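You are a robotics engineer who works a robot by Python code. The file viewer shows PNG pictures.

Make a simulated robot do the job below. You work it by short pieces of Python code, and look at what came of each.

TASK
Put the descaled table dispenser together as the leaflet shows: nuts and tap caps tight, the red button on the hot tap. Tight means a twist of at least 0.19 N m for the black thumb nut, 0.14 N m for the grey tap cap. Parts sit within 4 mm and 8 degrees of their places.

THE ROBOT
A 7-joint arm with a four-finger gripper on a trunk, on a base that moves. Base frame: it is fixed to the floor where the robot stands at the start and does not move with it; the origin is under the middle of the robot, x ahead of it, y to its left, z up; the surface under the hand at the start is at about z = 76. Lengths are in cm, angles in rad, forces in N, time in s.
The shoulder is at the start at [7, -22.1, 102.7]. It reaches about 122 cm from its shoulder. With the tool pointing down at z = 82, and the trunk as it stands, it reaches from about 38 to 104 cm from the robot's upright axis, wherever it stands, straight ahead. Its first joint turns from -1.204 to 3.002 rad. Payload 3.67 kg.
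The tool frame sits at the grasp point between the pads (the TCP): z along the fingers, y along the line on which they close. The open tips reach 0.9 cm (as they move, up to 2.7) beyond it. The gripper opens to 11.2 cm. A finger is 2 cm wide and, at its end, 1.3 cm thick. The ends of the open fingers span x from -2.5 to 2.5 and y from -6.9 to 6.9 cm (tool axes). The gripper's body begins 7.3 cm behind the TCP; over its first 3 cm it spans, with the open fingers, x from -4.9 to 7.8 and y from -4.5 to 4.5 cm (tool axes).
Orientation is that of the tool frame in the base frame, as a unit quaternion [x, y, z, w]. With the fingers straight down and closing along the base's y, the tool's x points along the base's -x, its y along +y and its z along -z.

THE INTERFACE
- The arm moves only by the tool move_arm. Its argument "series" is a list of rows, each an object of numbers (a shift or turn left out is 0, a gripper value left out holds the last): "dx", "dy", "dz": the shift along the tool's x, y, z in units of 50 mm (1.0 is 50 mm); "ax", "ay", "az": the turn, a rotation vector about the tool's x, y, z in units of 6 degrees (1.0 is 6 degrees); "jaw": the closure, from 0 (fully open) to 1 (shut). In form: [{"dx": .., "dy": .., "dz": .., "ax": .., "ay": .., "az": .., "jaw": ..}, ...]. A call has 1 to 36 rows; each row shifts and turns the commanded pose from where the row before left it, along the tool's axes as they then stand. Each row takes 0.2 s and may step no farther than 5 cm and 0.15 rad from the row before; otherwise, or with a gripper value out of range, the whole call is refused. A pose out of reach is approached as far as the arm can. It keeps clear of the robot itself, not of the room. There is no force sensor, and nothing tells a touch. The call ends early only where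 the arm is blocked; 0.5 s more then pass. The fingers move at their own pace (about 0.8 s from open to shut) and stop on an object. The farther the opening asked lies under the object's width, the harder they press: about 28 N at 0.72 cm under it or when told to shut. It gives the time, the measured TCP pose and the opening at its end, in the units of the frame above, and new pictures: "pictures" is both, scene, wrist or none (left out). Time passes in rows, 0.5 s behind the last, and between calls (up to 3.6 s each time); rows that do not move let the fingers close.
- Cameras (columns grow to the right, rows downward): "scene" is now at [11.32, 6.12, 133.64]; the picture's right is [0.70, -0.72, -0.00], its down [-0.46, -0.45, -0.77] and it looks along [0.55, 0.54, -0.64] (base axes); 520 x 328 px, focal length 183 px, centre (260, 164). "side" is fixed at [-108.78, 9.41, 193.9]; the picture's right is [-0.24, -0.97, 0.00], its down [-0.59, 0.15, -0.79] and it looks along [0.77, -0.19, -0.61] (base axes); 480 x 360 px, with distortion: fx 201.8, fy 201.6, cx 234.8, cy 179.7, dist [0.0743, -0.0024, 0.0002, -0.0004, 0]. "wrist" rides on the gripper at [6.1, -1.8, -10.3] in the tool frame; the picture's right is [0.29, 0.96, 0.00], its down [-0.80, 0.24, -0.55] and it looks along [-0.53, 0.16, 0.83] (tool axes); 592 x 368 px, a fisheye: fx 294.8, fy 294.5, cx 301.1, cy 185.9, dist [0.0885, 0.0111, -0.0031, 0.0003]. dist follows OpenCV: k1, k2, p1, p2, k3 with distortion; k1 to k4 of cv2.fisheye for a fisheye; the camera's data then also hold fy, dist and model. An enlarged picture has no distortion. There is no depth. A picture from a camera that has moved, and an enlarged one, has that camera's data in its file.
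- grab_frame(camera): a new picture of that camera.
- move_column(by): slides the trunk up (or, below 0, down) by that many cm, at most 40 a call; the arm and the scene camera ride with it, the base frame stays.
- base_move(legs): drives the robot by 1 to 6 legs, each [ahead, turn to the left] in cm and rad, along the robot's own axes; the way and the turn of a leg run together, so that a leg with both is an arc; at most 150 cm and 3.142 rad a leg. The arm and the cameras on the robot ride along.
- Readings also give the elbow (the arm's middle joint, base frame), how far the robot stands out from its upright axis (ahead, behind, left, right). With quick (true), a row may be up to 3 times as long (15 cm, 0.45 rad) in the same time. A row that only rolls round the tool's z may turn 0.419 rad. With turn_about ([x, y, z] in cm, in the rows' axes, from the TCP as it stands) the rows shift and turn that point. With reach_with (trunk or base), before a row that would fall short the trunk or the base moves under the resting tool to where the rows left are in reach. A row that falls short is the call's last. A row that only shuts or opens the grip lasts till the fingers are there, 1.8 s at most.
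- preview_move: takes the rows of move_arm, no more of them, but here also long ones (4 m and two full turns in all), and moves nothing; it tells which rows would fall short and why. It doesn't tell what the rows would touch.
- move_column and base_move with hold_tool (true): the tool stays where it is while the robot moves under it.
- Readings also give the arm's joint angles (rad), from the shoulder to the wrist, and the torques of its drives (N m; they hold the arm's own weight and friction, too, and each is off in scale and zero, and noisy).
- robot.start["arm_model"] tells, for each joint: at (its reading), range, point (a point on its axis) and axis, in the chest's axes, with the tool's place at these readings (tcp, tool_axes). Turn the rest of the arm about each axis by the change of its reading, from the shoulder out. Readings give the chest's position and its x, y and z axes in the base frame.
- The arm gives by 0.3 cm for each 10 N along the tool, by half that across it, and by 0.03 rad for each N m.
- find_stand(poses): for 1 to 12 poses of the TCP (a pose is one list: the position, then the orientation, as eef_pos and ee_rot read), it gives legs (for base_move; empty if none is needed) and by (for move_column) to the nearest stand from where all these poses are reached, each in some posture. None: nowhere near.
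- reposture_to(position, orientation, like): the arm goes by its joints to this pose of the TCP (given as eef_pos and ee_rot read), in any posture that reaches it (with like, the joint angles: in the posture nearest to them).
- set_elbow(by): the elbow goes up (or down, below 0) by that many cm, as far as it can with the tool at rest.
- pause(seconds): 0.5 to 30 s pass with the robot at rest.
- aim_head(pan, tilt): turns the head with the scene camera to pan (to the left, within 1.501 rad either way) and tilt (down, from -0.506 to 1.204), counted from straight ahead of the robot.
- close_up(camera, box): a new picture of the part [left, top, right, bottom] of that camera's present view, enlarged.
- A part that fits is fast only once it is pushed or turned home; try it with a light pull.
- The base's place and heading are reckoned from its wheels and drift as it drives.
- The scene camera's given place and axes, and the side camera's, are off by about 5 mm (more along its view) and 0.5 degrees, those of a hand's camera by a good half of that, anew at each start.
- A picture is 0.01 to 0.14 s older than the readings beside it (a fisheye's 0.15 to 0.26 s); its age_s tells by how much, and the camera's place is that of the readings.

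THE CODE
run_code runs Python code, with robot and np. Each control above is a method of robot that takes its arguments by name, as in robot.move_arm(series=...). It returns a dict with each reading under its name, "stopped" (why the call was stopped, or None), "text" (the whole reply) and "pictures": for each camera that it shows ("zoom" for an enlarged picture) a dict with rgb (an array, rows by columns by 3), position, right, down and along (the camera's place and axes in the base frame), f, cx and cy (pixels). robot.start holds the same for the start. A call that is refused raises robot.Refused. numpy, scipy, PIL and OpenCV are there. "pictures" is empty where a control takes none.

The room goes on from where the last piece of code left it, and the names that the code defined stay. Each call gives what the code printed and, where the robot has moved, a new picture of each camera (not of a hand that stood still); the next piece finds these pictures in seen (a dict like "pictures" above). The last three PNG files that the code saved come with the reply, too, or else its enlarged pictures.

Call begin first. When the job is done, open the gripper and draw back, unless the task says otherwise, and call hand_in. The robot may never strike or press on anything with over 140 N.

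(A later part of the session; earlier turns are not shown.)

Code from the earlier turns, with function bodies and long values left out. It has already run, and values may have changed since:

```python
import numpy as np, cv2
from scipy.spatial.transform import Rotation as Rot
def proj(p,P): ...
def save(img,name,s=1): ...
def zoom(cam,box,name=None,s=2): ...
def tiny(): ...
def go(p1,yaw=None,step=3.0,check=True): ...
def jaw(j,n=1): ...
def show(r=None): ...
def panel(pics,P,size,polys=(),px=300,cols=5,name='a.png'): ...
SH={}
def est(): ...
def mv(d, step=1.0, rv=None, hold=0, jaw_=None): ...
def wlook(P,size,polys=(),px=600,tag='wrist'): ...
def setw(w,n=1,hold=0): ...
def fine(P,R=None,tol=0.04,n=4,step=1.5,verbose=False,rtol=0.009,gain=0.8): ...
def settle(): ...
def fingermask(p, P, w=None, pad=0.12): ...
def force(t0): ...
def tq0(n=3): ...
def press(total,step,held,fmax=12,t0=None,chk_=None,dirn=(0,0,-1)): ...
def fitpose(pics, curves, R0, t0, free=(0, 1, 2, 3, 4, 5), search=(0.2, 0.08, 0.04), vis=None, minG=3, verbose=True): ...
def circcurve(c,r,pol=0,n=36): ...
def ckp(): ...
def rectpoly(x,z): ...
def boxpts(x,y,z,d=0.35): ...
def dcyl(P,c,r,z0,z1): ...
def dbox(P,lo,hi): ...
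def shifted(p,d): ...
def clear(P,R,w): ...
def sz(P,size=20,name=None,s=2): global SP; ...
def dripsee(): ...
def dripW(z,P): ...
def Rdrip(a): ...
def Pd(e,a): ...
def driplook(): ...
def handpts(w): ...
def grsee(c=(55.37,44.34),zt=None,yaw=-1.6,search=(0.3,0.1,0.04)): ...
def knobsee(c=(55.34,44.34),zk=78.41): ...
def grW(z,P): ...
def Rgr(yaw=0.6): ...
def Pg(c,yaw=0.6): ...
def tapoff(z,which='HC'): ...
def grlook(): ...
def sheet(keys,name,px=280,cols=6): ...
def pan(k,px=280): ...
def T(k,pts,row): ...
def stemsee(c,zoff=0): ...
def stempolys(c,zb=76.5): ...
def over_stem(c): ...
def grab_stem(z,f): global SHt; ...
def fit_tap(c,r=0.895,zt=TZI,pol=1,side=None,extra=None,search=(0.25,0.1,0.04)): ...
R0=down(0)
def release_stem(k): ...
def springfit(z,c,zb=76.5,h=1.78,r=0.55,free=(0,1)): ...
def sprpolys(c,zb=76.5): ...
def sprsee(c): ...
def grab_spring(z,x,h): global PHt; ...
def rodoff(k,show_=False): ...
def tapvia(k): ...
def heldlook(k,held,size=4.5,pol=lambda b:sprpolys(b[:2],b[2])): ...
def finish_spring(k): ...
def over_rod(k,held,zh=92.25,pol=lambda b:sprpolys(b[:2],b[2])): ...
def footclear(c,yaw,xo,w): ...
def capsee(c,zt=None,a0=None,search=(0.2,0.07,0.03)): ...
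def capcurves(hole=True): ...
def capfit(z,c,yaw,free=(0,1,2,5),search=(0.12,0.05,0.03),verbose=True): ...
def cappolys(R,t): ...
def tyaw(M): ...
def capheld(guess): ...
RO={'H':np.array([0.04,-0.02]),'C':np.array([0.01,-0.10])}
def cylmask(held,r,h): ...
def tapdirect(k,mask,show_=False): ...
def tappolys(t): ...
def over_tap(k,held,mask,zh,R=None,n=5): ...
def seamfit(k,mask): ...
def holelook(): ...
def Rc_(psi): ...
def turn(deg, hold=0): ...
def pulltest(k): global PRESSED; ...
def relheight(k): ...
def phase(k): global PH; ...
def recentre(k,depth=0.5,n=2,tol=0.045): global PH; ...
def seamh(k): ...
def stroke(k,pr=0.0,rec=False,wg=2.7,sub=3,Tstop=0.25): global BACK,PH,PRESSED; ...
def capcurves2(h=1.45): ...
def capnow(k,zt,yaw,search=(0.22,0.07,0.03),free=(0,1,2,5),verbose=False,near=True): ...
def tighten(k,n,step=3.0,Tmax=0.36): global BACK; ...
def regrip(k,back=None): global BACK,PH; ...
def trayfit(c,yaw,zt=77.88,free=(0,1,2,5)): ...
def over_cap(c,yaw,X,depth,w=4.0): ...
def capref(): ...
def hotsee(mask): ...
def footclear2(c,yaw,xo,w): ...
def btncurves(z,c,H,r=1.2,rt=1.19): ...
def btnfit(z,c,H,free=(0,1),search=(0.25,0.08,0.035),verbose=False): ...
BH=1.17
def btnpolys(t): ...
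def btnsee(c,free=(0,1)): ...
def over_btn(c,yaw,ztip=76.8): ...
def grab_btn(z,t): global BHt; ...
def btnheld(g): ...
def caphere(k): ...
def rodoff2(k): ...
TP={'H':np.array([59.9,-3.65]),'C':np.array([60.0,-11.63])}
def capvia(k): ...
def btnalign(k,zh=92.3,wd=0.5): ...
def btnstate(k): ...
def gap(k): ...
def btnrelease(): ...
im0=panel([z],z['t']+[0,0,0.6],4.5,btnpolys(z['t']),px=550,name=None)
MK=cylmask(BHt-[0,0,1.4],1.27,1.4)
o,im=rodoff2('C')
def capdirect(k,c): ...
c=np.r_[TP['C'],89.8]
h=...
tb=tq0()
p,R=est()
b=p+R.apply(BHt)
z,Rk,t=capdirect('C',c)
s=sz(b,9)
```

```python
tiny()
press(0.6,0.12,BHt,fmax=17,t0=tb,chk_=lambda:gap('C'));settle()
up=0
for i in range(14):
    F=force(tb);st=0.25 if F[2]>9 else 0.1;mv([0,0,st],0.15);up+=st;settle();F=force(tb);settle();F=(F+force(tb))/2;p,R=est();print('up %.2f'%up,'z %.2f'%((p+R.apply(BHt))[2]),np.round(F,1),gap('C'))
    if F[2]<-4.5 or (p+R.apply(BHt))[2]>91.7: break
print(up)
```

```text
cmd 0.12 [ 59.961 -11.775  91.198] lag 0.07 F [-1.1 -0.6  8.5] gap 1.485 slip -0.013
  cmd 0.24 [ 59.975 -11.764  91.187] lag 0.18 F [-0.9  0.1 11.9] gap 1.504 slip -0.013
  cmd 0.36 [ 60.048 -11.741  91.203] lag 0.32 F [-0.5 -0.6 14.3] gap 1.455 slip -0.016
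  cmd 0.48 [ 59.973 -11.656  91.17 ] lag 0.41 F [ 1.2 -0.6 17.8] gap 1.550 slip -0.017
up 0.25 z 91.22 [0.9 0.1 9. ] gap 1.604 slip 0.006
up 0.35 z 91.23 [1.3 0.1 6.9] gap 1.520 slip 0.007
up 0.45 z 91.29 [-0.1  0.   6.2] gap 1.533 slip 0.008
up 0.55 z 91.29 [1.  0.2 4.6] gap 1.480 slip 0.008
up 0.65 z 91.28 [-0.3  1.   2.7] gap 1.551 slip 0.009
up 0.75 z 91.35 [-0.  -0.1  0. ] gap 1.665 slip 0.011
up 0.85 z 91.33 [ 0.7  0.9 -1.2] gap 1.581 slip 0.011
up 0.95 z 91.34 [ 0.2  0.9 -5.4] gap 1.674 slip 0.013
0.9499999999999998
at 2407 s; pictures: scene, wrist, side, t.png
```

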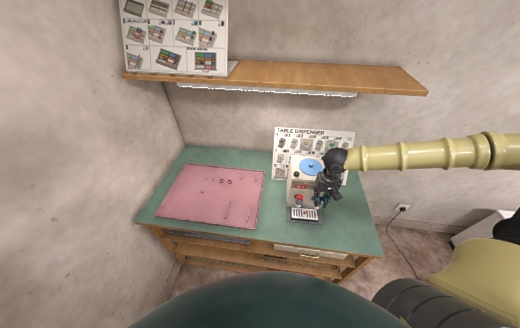

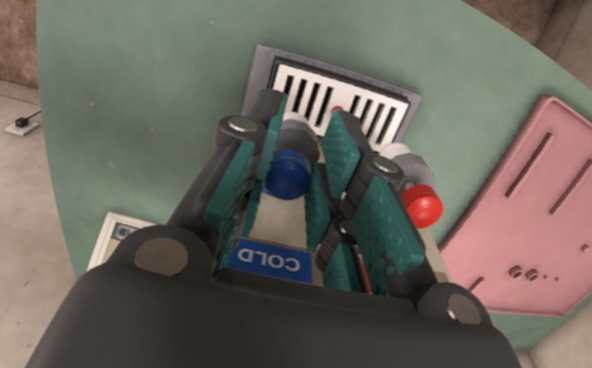

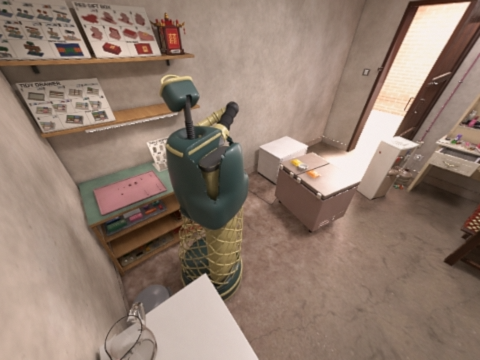

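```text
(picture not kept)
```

```python
tiny()
mv([0,0,-0.35],0.15);press(0.7,0.14,BHt,fmax=14,t0=tb);settle();print(force(tb))
btnrelease();go((56.5,-11,99.5),0);setw(11.18)
SH['fin']=[];FV=[]
for i,P in enumerate([(58,-7.5,101),(54,-3,96),(52.5,-8,93.5)]):
    print(clear(P,R0,11.2));go(P,0);settle();FV.append({k:wlook(np.r_[TP[k],90],7) for k in 'HC'});FV[-1]['all']=wlook((60,-7.6,87),18)
ims=[]
for v in FV:
    row=[]
    for k in 'HC':
        z=v[k];c=np.r_[TP[k],89.8];vis=lambda p,P:np.linalg.norm(proj(p,P)-proj(p,c+[0,0,2.0]),axis=1)>1.5*p['f']/np.linalg.norm(p['position']-c)
        try:
            Rk,t=fitpose([z],capcurves2(1.35),Rot.from_euler('z',0.2,degrees=True).as_matrix(),c,free=(0,1),search=(0.3,0.1,0.04),vis=vis,minG=3,verbose=False)
            b=fitpose([z],btncurves(z,t+[0,0,1.4],BH),np.eye(3),t+np.r_[RO[k],1.42],free=(1,2),search=(0.15,0.06,0.03),minG=3,verbose=False)[1];print(k,t,b-t)
            row.append(panel([z],t+[0,0,0.3],7,cappolys(Rk,t)[:1]+btnpolys(b)[:2],px=450,name=None))
        except Exception as e: print(k,e);row.append(panel([z],c,7,px=450,name=None))
    ims.append(np.vstack(row))
save(np.hstack(ims),'a.png');save(FV[2]['all']['rgb'],'b.png',1.6)
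```

```text
cmd 0.14 [ 59.981 -11.692  91.223] lag 0.02 F [-0.1 -0.8  8.3] 
  cmd 0.28 [ 60.05  -11.643  91.308] lag 0.25 F [-0.9 -0.7 12.8] 
  cmd 0.42 [ 60.036 -11.712  91.265] lag 0.34 F [-0.1 -0.  12.8] 
  cmd 0.56 [ 60.027 -11.717  91.157] lag 0.38 F [ 1.3 -0.3 16.4] 
[ 0.943 -0.541 15.083]
unloaded [1.933 0.827 2.018]
{'H': 10.66, 'C': 10.65, 'wall': 3.57, 'nut': 4.0, 'low': 100.1, 'body': 108.3}
{'H': 7.47, 'C': 6.24, 'wall': 6.42, 'nut': 6.13, 'low': 95.1, 'body': 103.3}
{'H': 4.98, 'C': 5.26, 'wall': 6.75, 'nut': 7.5, 'low': 92.6, 'body': 100.8}
H [59.869 -3.776 89.8  ] [0.04  0.008 1.508]
C [ 60.013 -11.74   89.8  ] [ 0.01  -0.067  1.547]
H [59.809 -3.686 89.8  ] [0.04  0.004 1.522]
C [ 59.953 -11.664  89.8  ] [ 0.01  -0.096  1.442]
H [59.83  -3.648 89.8  ] [0.04  0.008 1.53 ]
C [ 59.973 -11.63   89.8  ] [ 0.01  -0.061  1.54 ]
at 2421 s; pictures: scene, wrist, side, t.png, a.png, b.png
```

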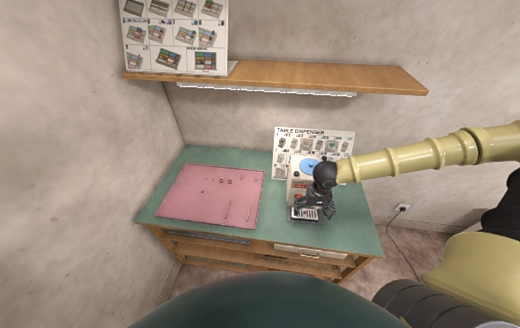

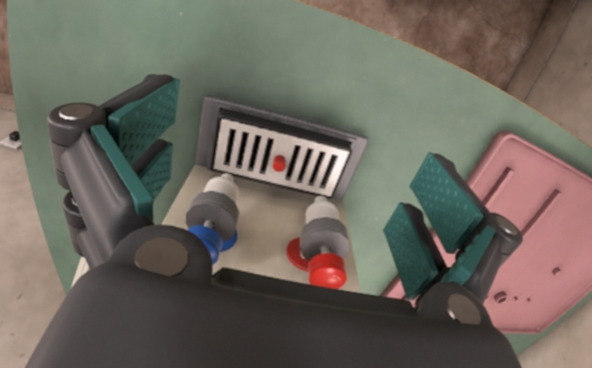

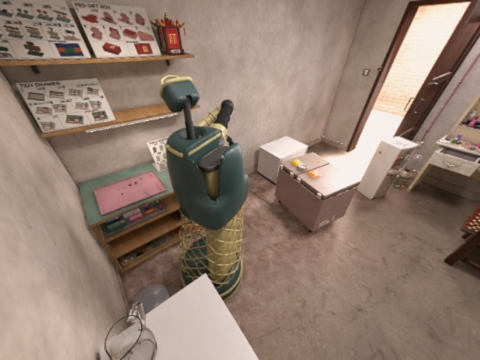

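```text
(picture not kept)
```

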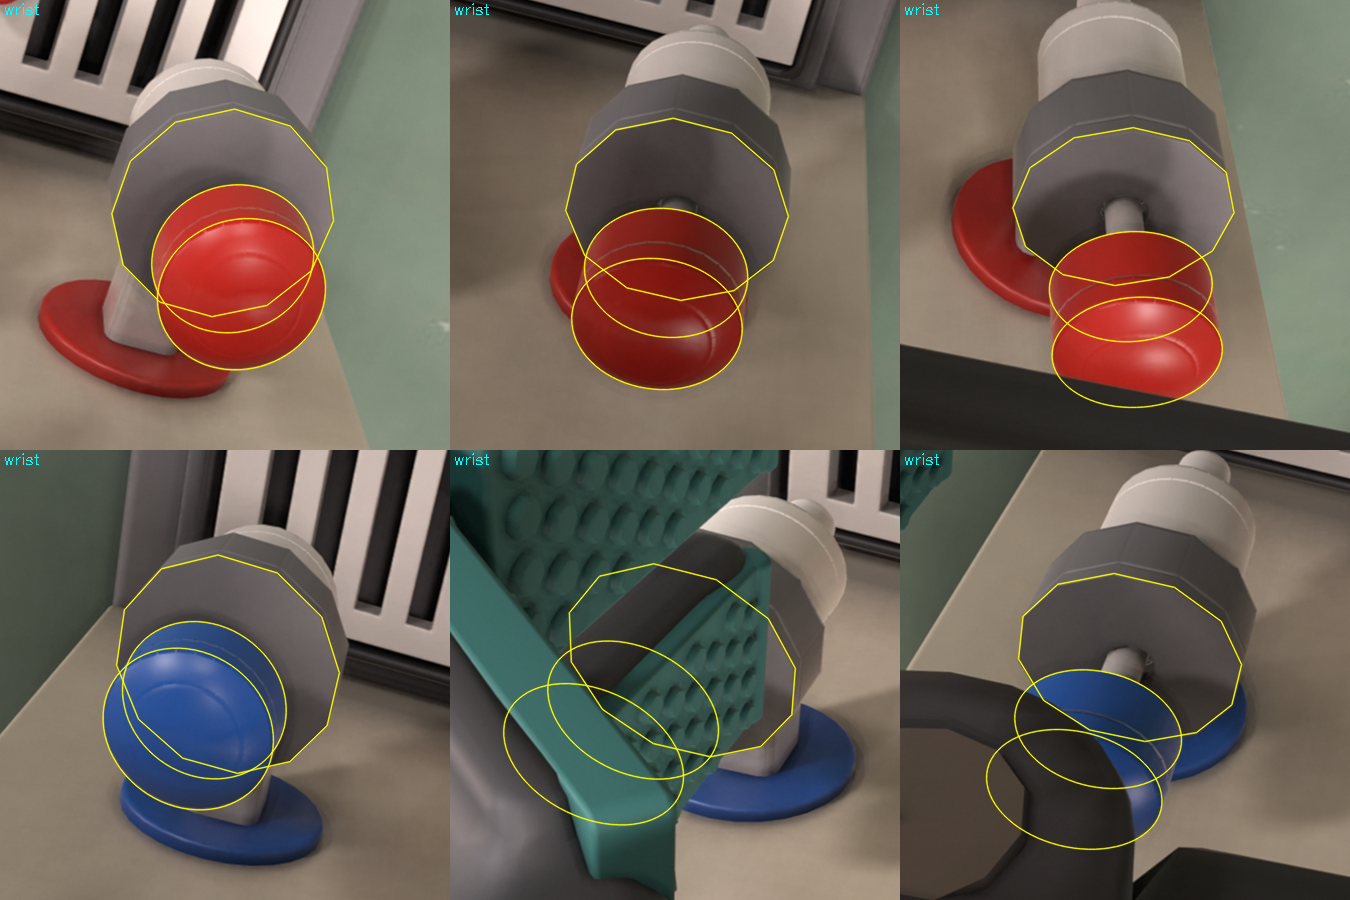

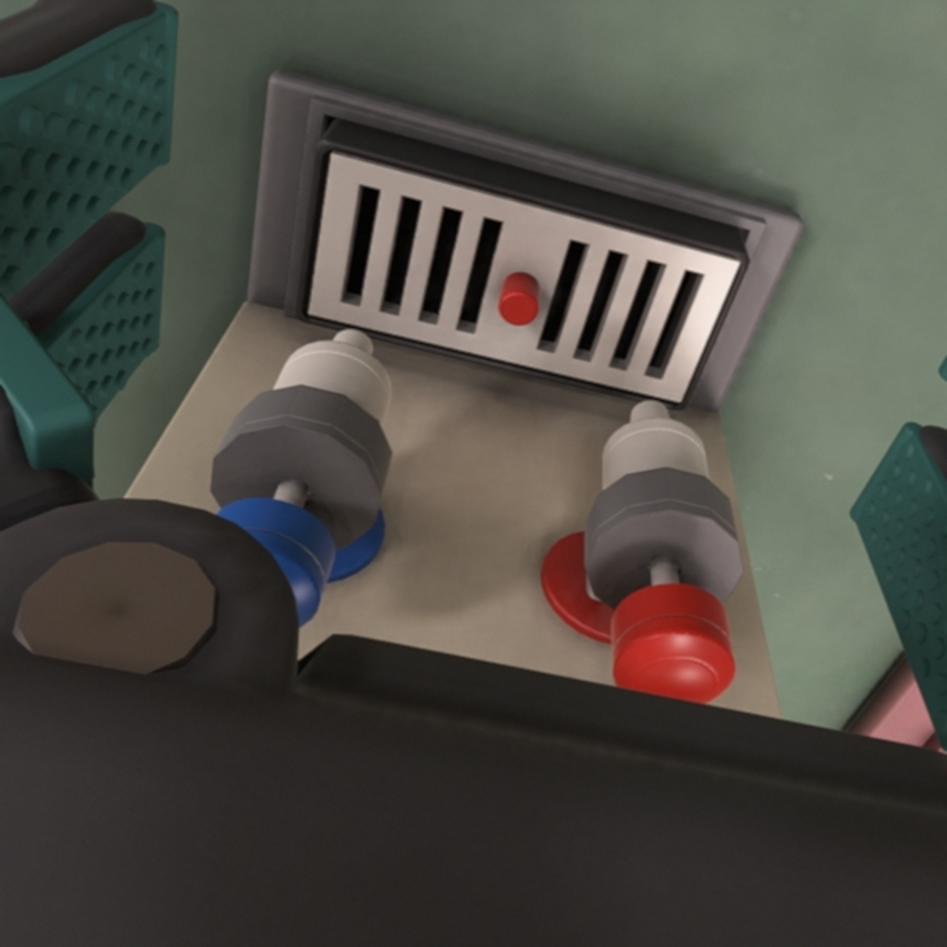

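```python
tiny()
def gaps(P):
    go(P,0);settle();out={}
    for k in 'HC':
        z=wlook(np.r_[TP[k],90],7);c=np.r_[TP[k],89.8];vis=lambda p,P:(np.linalg.norm(proj(p,P)-proj(p,c+[0,0,2.0]),axis=1)>1.5*p['f']/np.linalg.norm(p['position']-c))&fingermask(p,P)
        try:
            Rk,t=fitpose([z],capcurves2(1.35),Rot.from_euler('z',0.2,degrees=True).as_matrix(),c,free=(0,1),search=(0.3,0.1,0.04),vis=vis,minG=3,verbose=False)
            b=fitpose([z],btncurves(z,t+[0,0,1.4],BH),np.eye(3),t+np.r_[RO[k],1.42],free=(1,2),search=(0.2,0.06,0.03),vis=fingermask,minG=3,verbose=False)[1];out[k]=(t,b);print(k,t,b-t)
        except Exception as e: print(k,e)
    return out
TIP=np.array([-1.5,0,2.5])
def thumb(k,fmax=30):
    go((56,TP[k][1],98),0);jaw(1.0);fine(np.r_[TP[k]+RO[k],93.3]-R0.apply(TIP),R0,tol=0.08,n=2,step=0.8)
    t0=tq0();c=0
    for i in range(20):
        mv([0,0,-0.12],0.15);c+=0.12;p,R=est();F=force(t0);print('  cmd %.2f'%c,p+R.apply(TIP),np.round(F,1))
        if F[2]>fmax or np.abs(F[:2]).max()>7: break
    settle();print(force(t0));mv([0,0,c+0.5],0.3);go((56,TP[k][1],98),0);setw(11.18)
g0=gaps((55,-7.5,97.5));thumb('H');g1=gaps((55,-7.5,97.5))
```

```text
H [59.923 -3.716 89.8  ] [0.04  0.008 1.523]
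C [ 60.063 -11.705  89.8  ] [ 0.01  -0.059  1.552]
fine 2 err [-0.009  0.063  0.02 ] rot [ 4.034  2.678 -0.146]
  cmd 0.12 [59.956 -3.531 93.206] [-0.1 -0.4  0.8]
  cmd 0.24 [59.907 -3.572 93.087] [-0.3 -0.2  0.5]
  cmd 0.36 [59.89  -3.746 92.997] [-0.5 -0.1  0.6]
  cmd 0.48 [59.957 -3.67  92.809] [-0.3 -0.4  1.1]
  cmd 0.60 [59.995 -3.686 92.787] [-0.2  0.7  3. ]
  cmd 0.72 [59.995 -3.572 92.699] [-0.3 -0.5  8.3]
  cmd 0.84 [59.943 -3.55  92.74 ] [-0.1  0.1 11.1]
  cmd 0.96 [59.974 -3.539 92.733] [-0.  -0.5 15.9]
  cmd 1.08 [59.986 -3.519 92.723] [-1.  -0.5 18.5]
  cmd 1.20 [60.004 -3.586 92.794] [ 0.4 -0.8 19.1]
  cmd 1.32 [60.042 -3.624 92.792] [-0.1 -0.  23.2]
  cmd 1.44 [60.063 -3.568 92.785] [-0.6 -0.5 27.2]
  cmd 1.56 [59.999 -3.56  92.788] [ 1.4 -0.4 27.8]
  cmd 1.68 [59.979 -3.561 92.773] [ 0.3 -1.  31.9]
[ 0.816 -0.929 31.414]
H [59.861 -3.797 89.8  ] [0.04  0.025 1.574]
C [ 59.999 -11.766  89.8  ] [ 0.01  -0.057  1.54 ]
at 2440 s; pictures: scene, wrist, side, t.png
```

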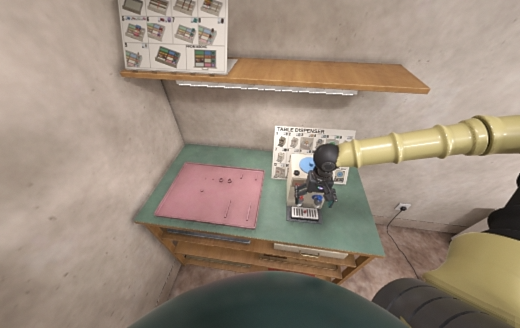

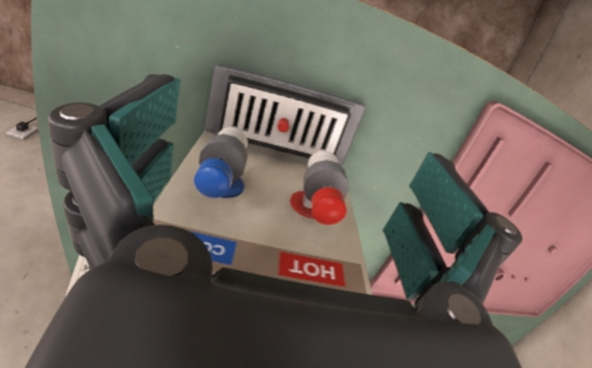

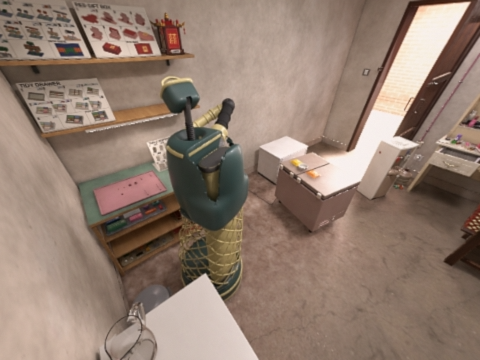

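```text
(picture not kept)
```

```python
tiny()
z1=wlook((60,-7.6,89),14)
go((58,-7.5,108),0);go((68,-7.5,112),0);settle();z2=wlook((69,-7.5,97),30)
go((58,0,112),0);go((56,28,106),0);settle()
s=sz((66,-7.5,90),34);save(s['rgb'],'a.png',2.4)
save(np.hstack([cv2.resize(z1['rgb'],(800,800)),cv2.resize(z2['rgb'],(800,800))]),'b.png')
l=zoom('scene',[270,122,360,186]);save(l['rgb'],'c.png',2.6);show()
```

```text
t 2447.6 T [ 55.837  28.128 106.02 ] yaw 0.0 z [ 0.005 -0.003 -1.   ] w 11.16 q [ 2.108  0.407  0.962  2.035 -1.255 -1.049  1.761] stop None
at 2448 s; pictures: scene, wrist, side, a.png, b.png, c.png
```

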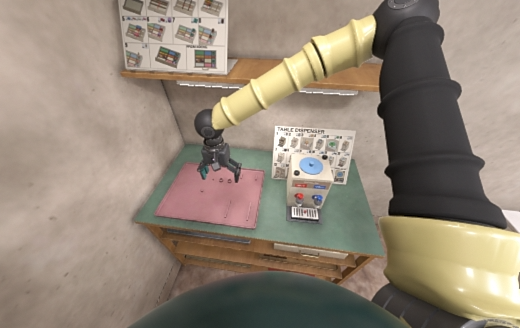

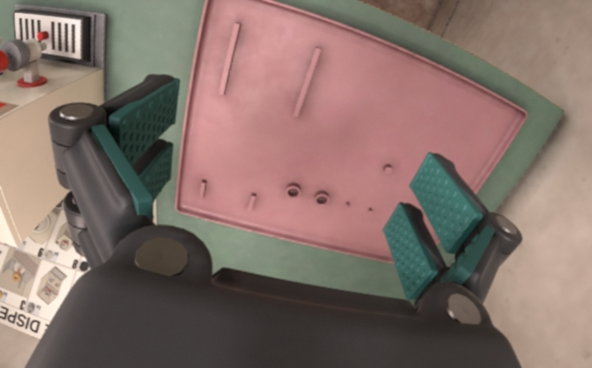

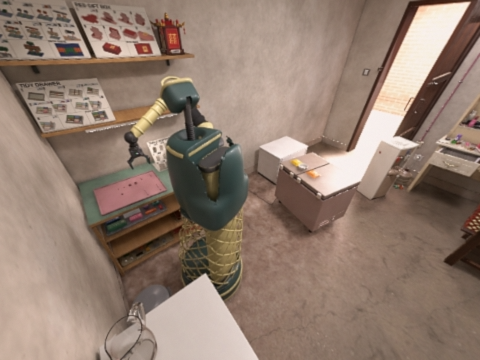

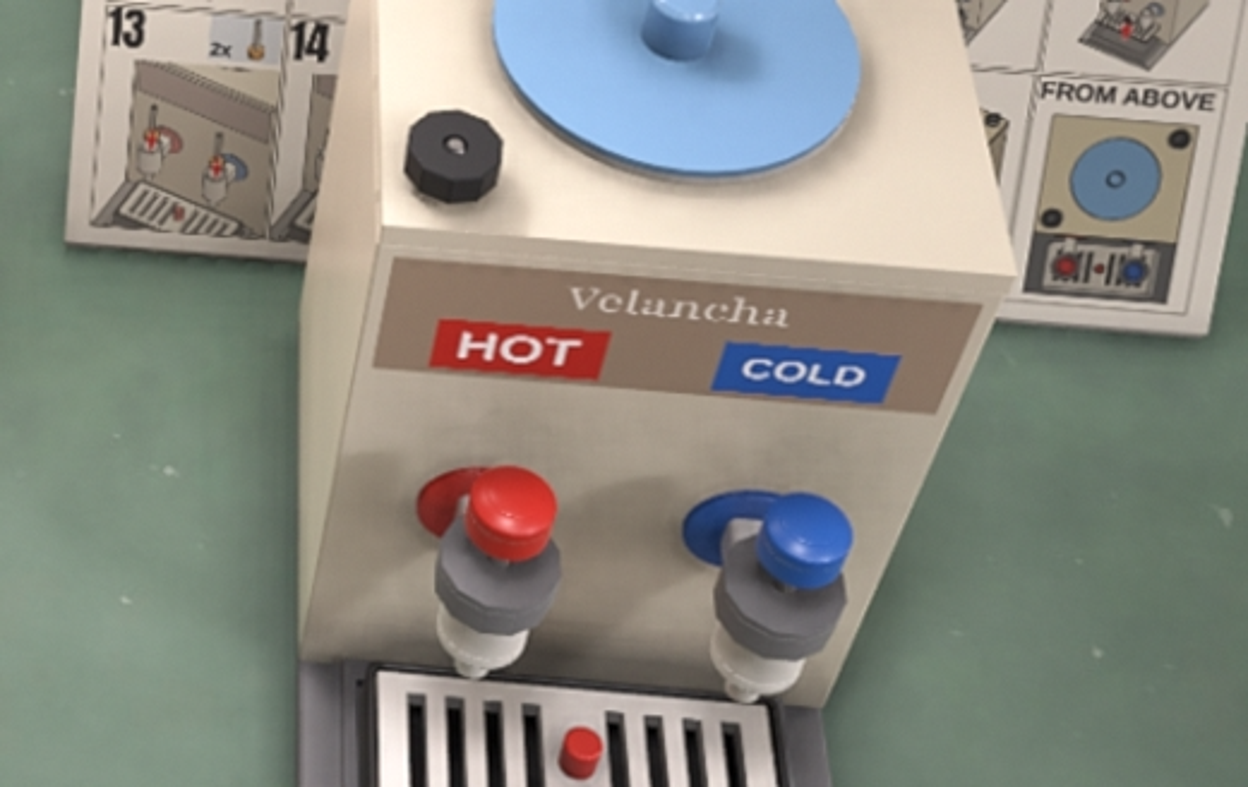

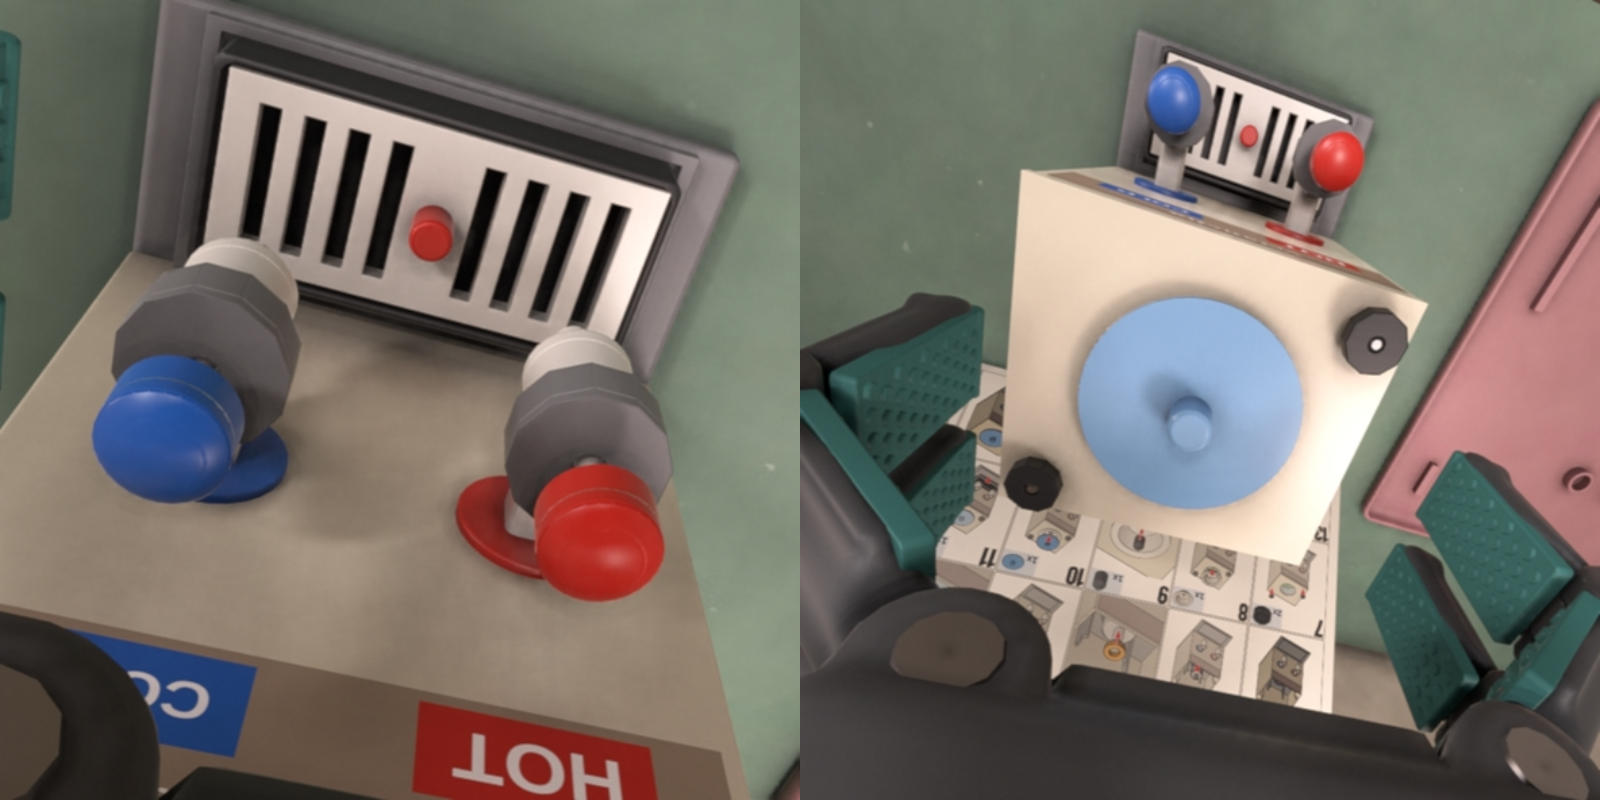

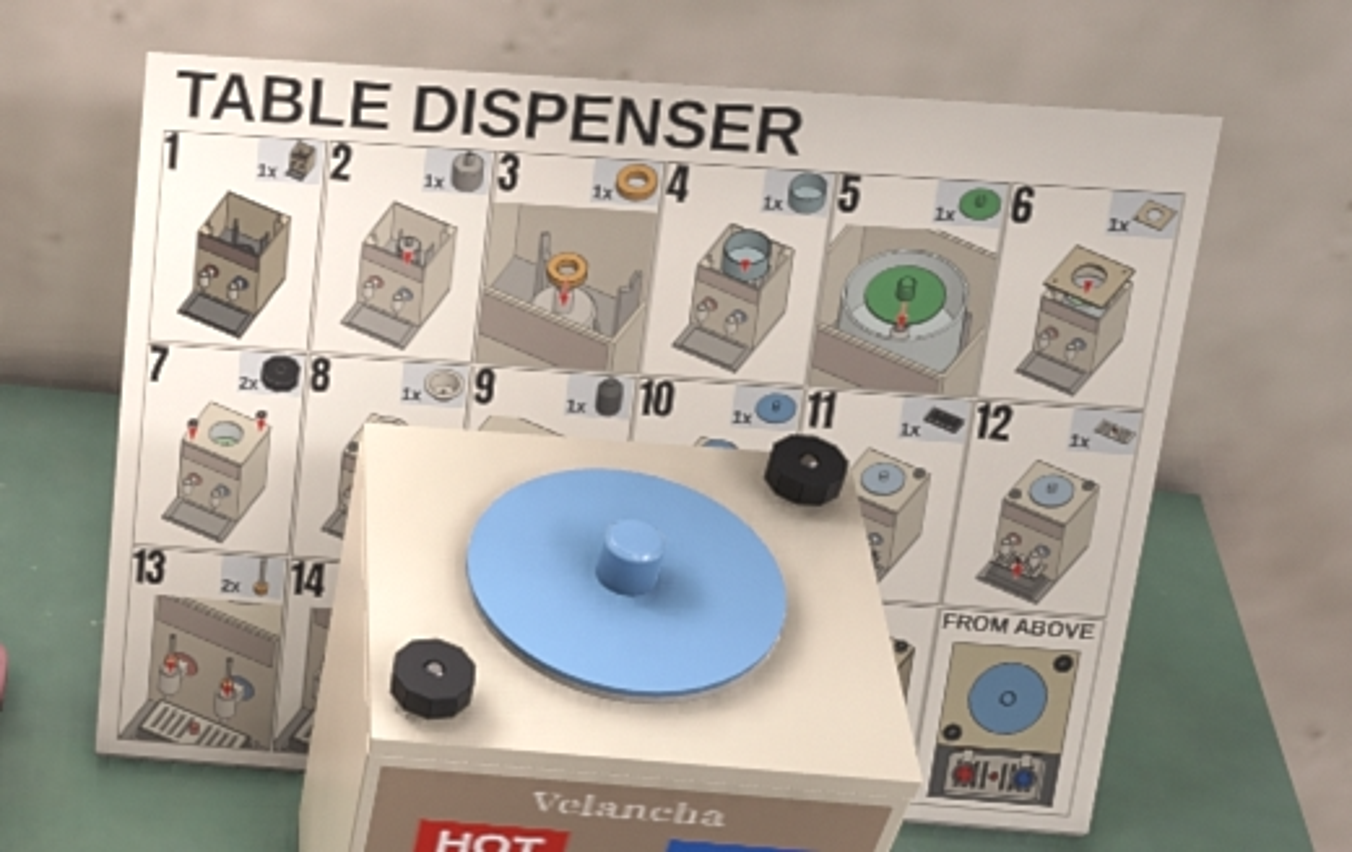

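```python
from PIL import Image
for c in ['scene','side']:
    r = robot.grab_frame(camera=c)
    p = r['pictures'][c]
    im = Image.fromarray(np.asarray(p['rgb']).astype('uint8'))
    im = im.resize((im.width*2, im.height*2), Image.LANCZOS)
    im.save(f'final_{c}.png')
print(r['text'][:800])
```

```text
taken
at 2448 s; pictures: final_scene.png, final_side.png
```

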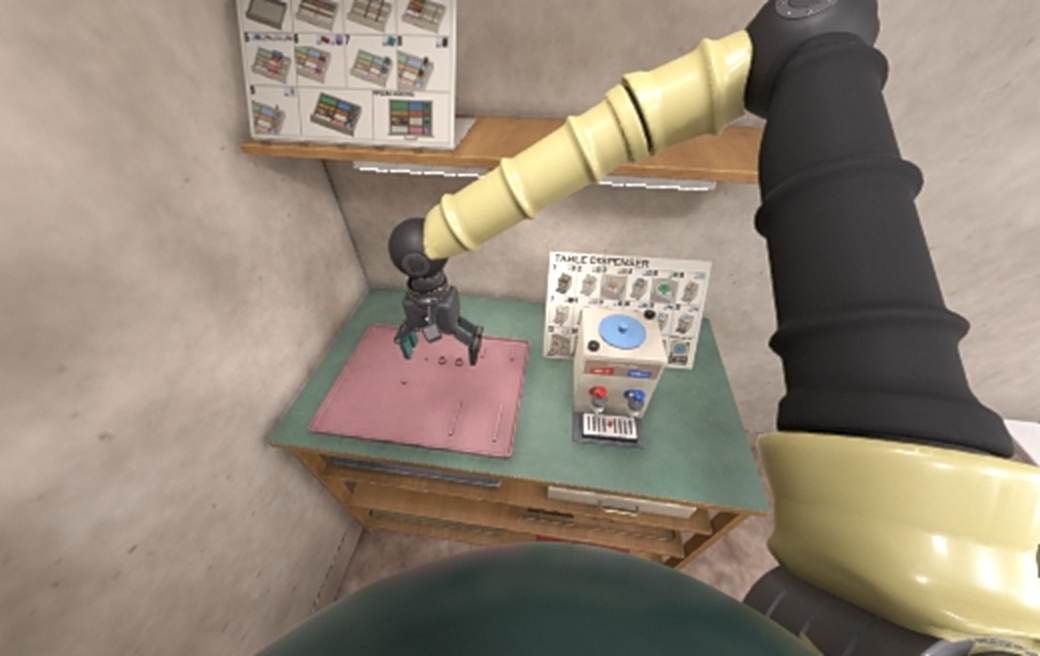

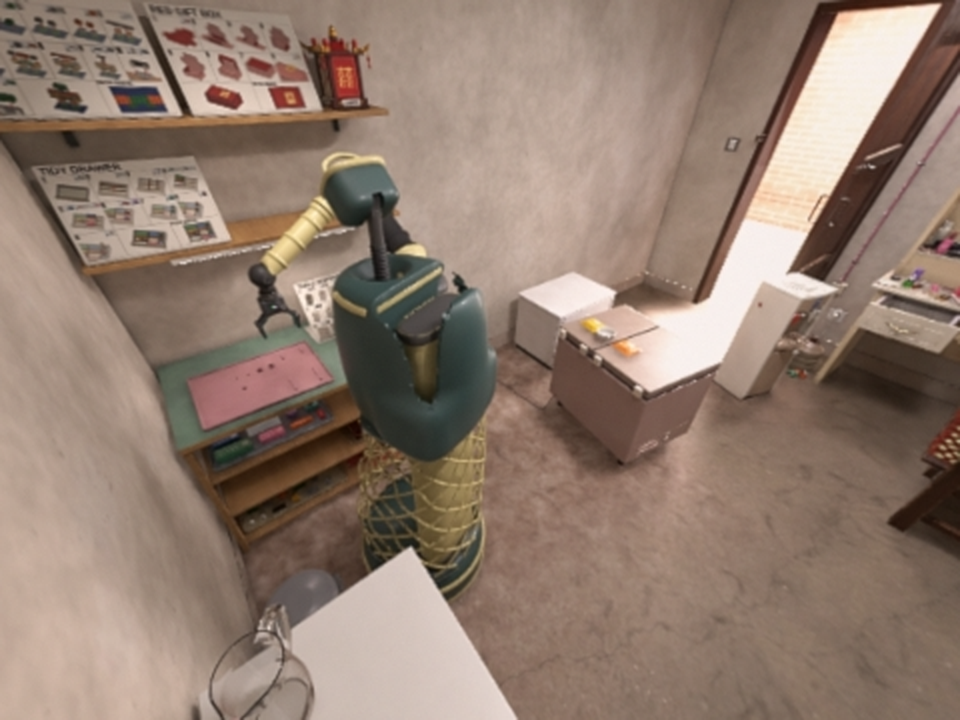

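Request:
hand_in()

```text
Handed in.
```

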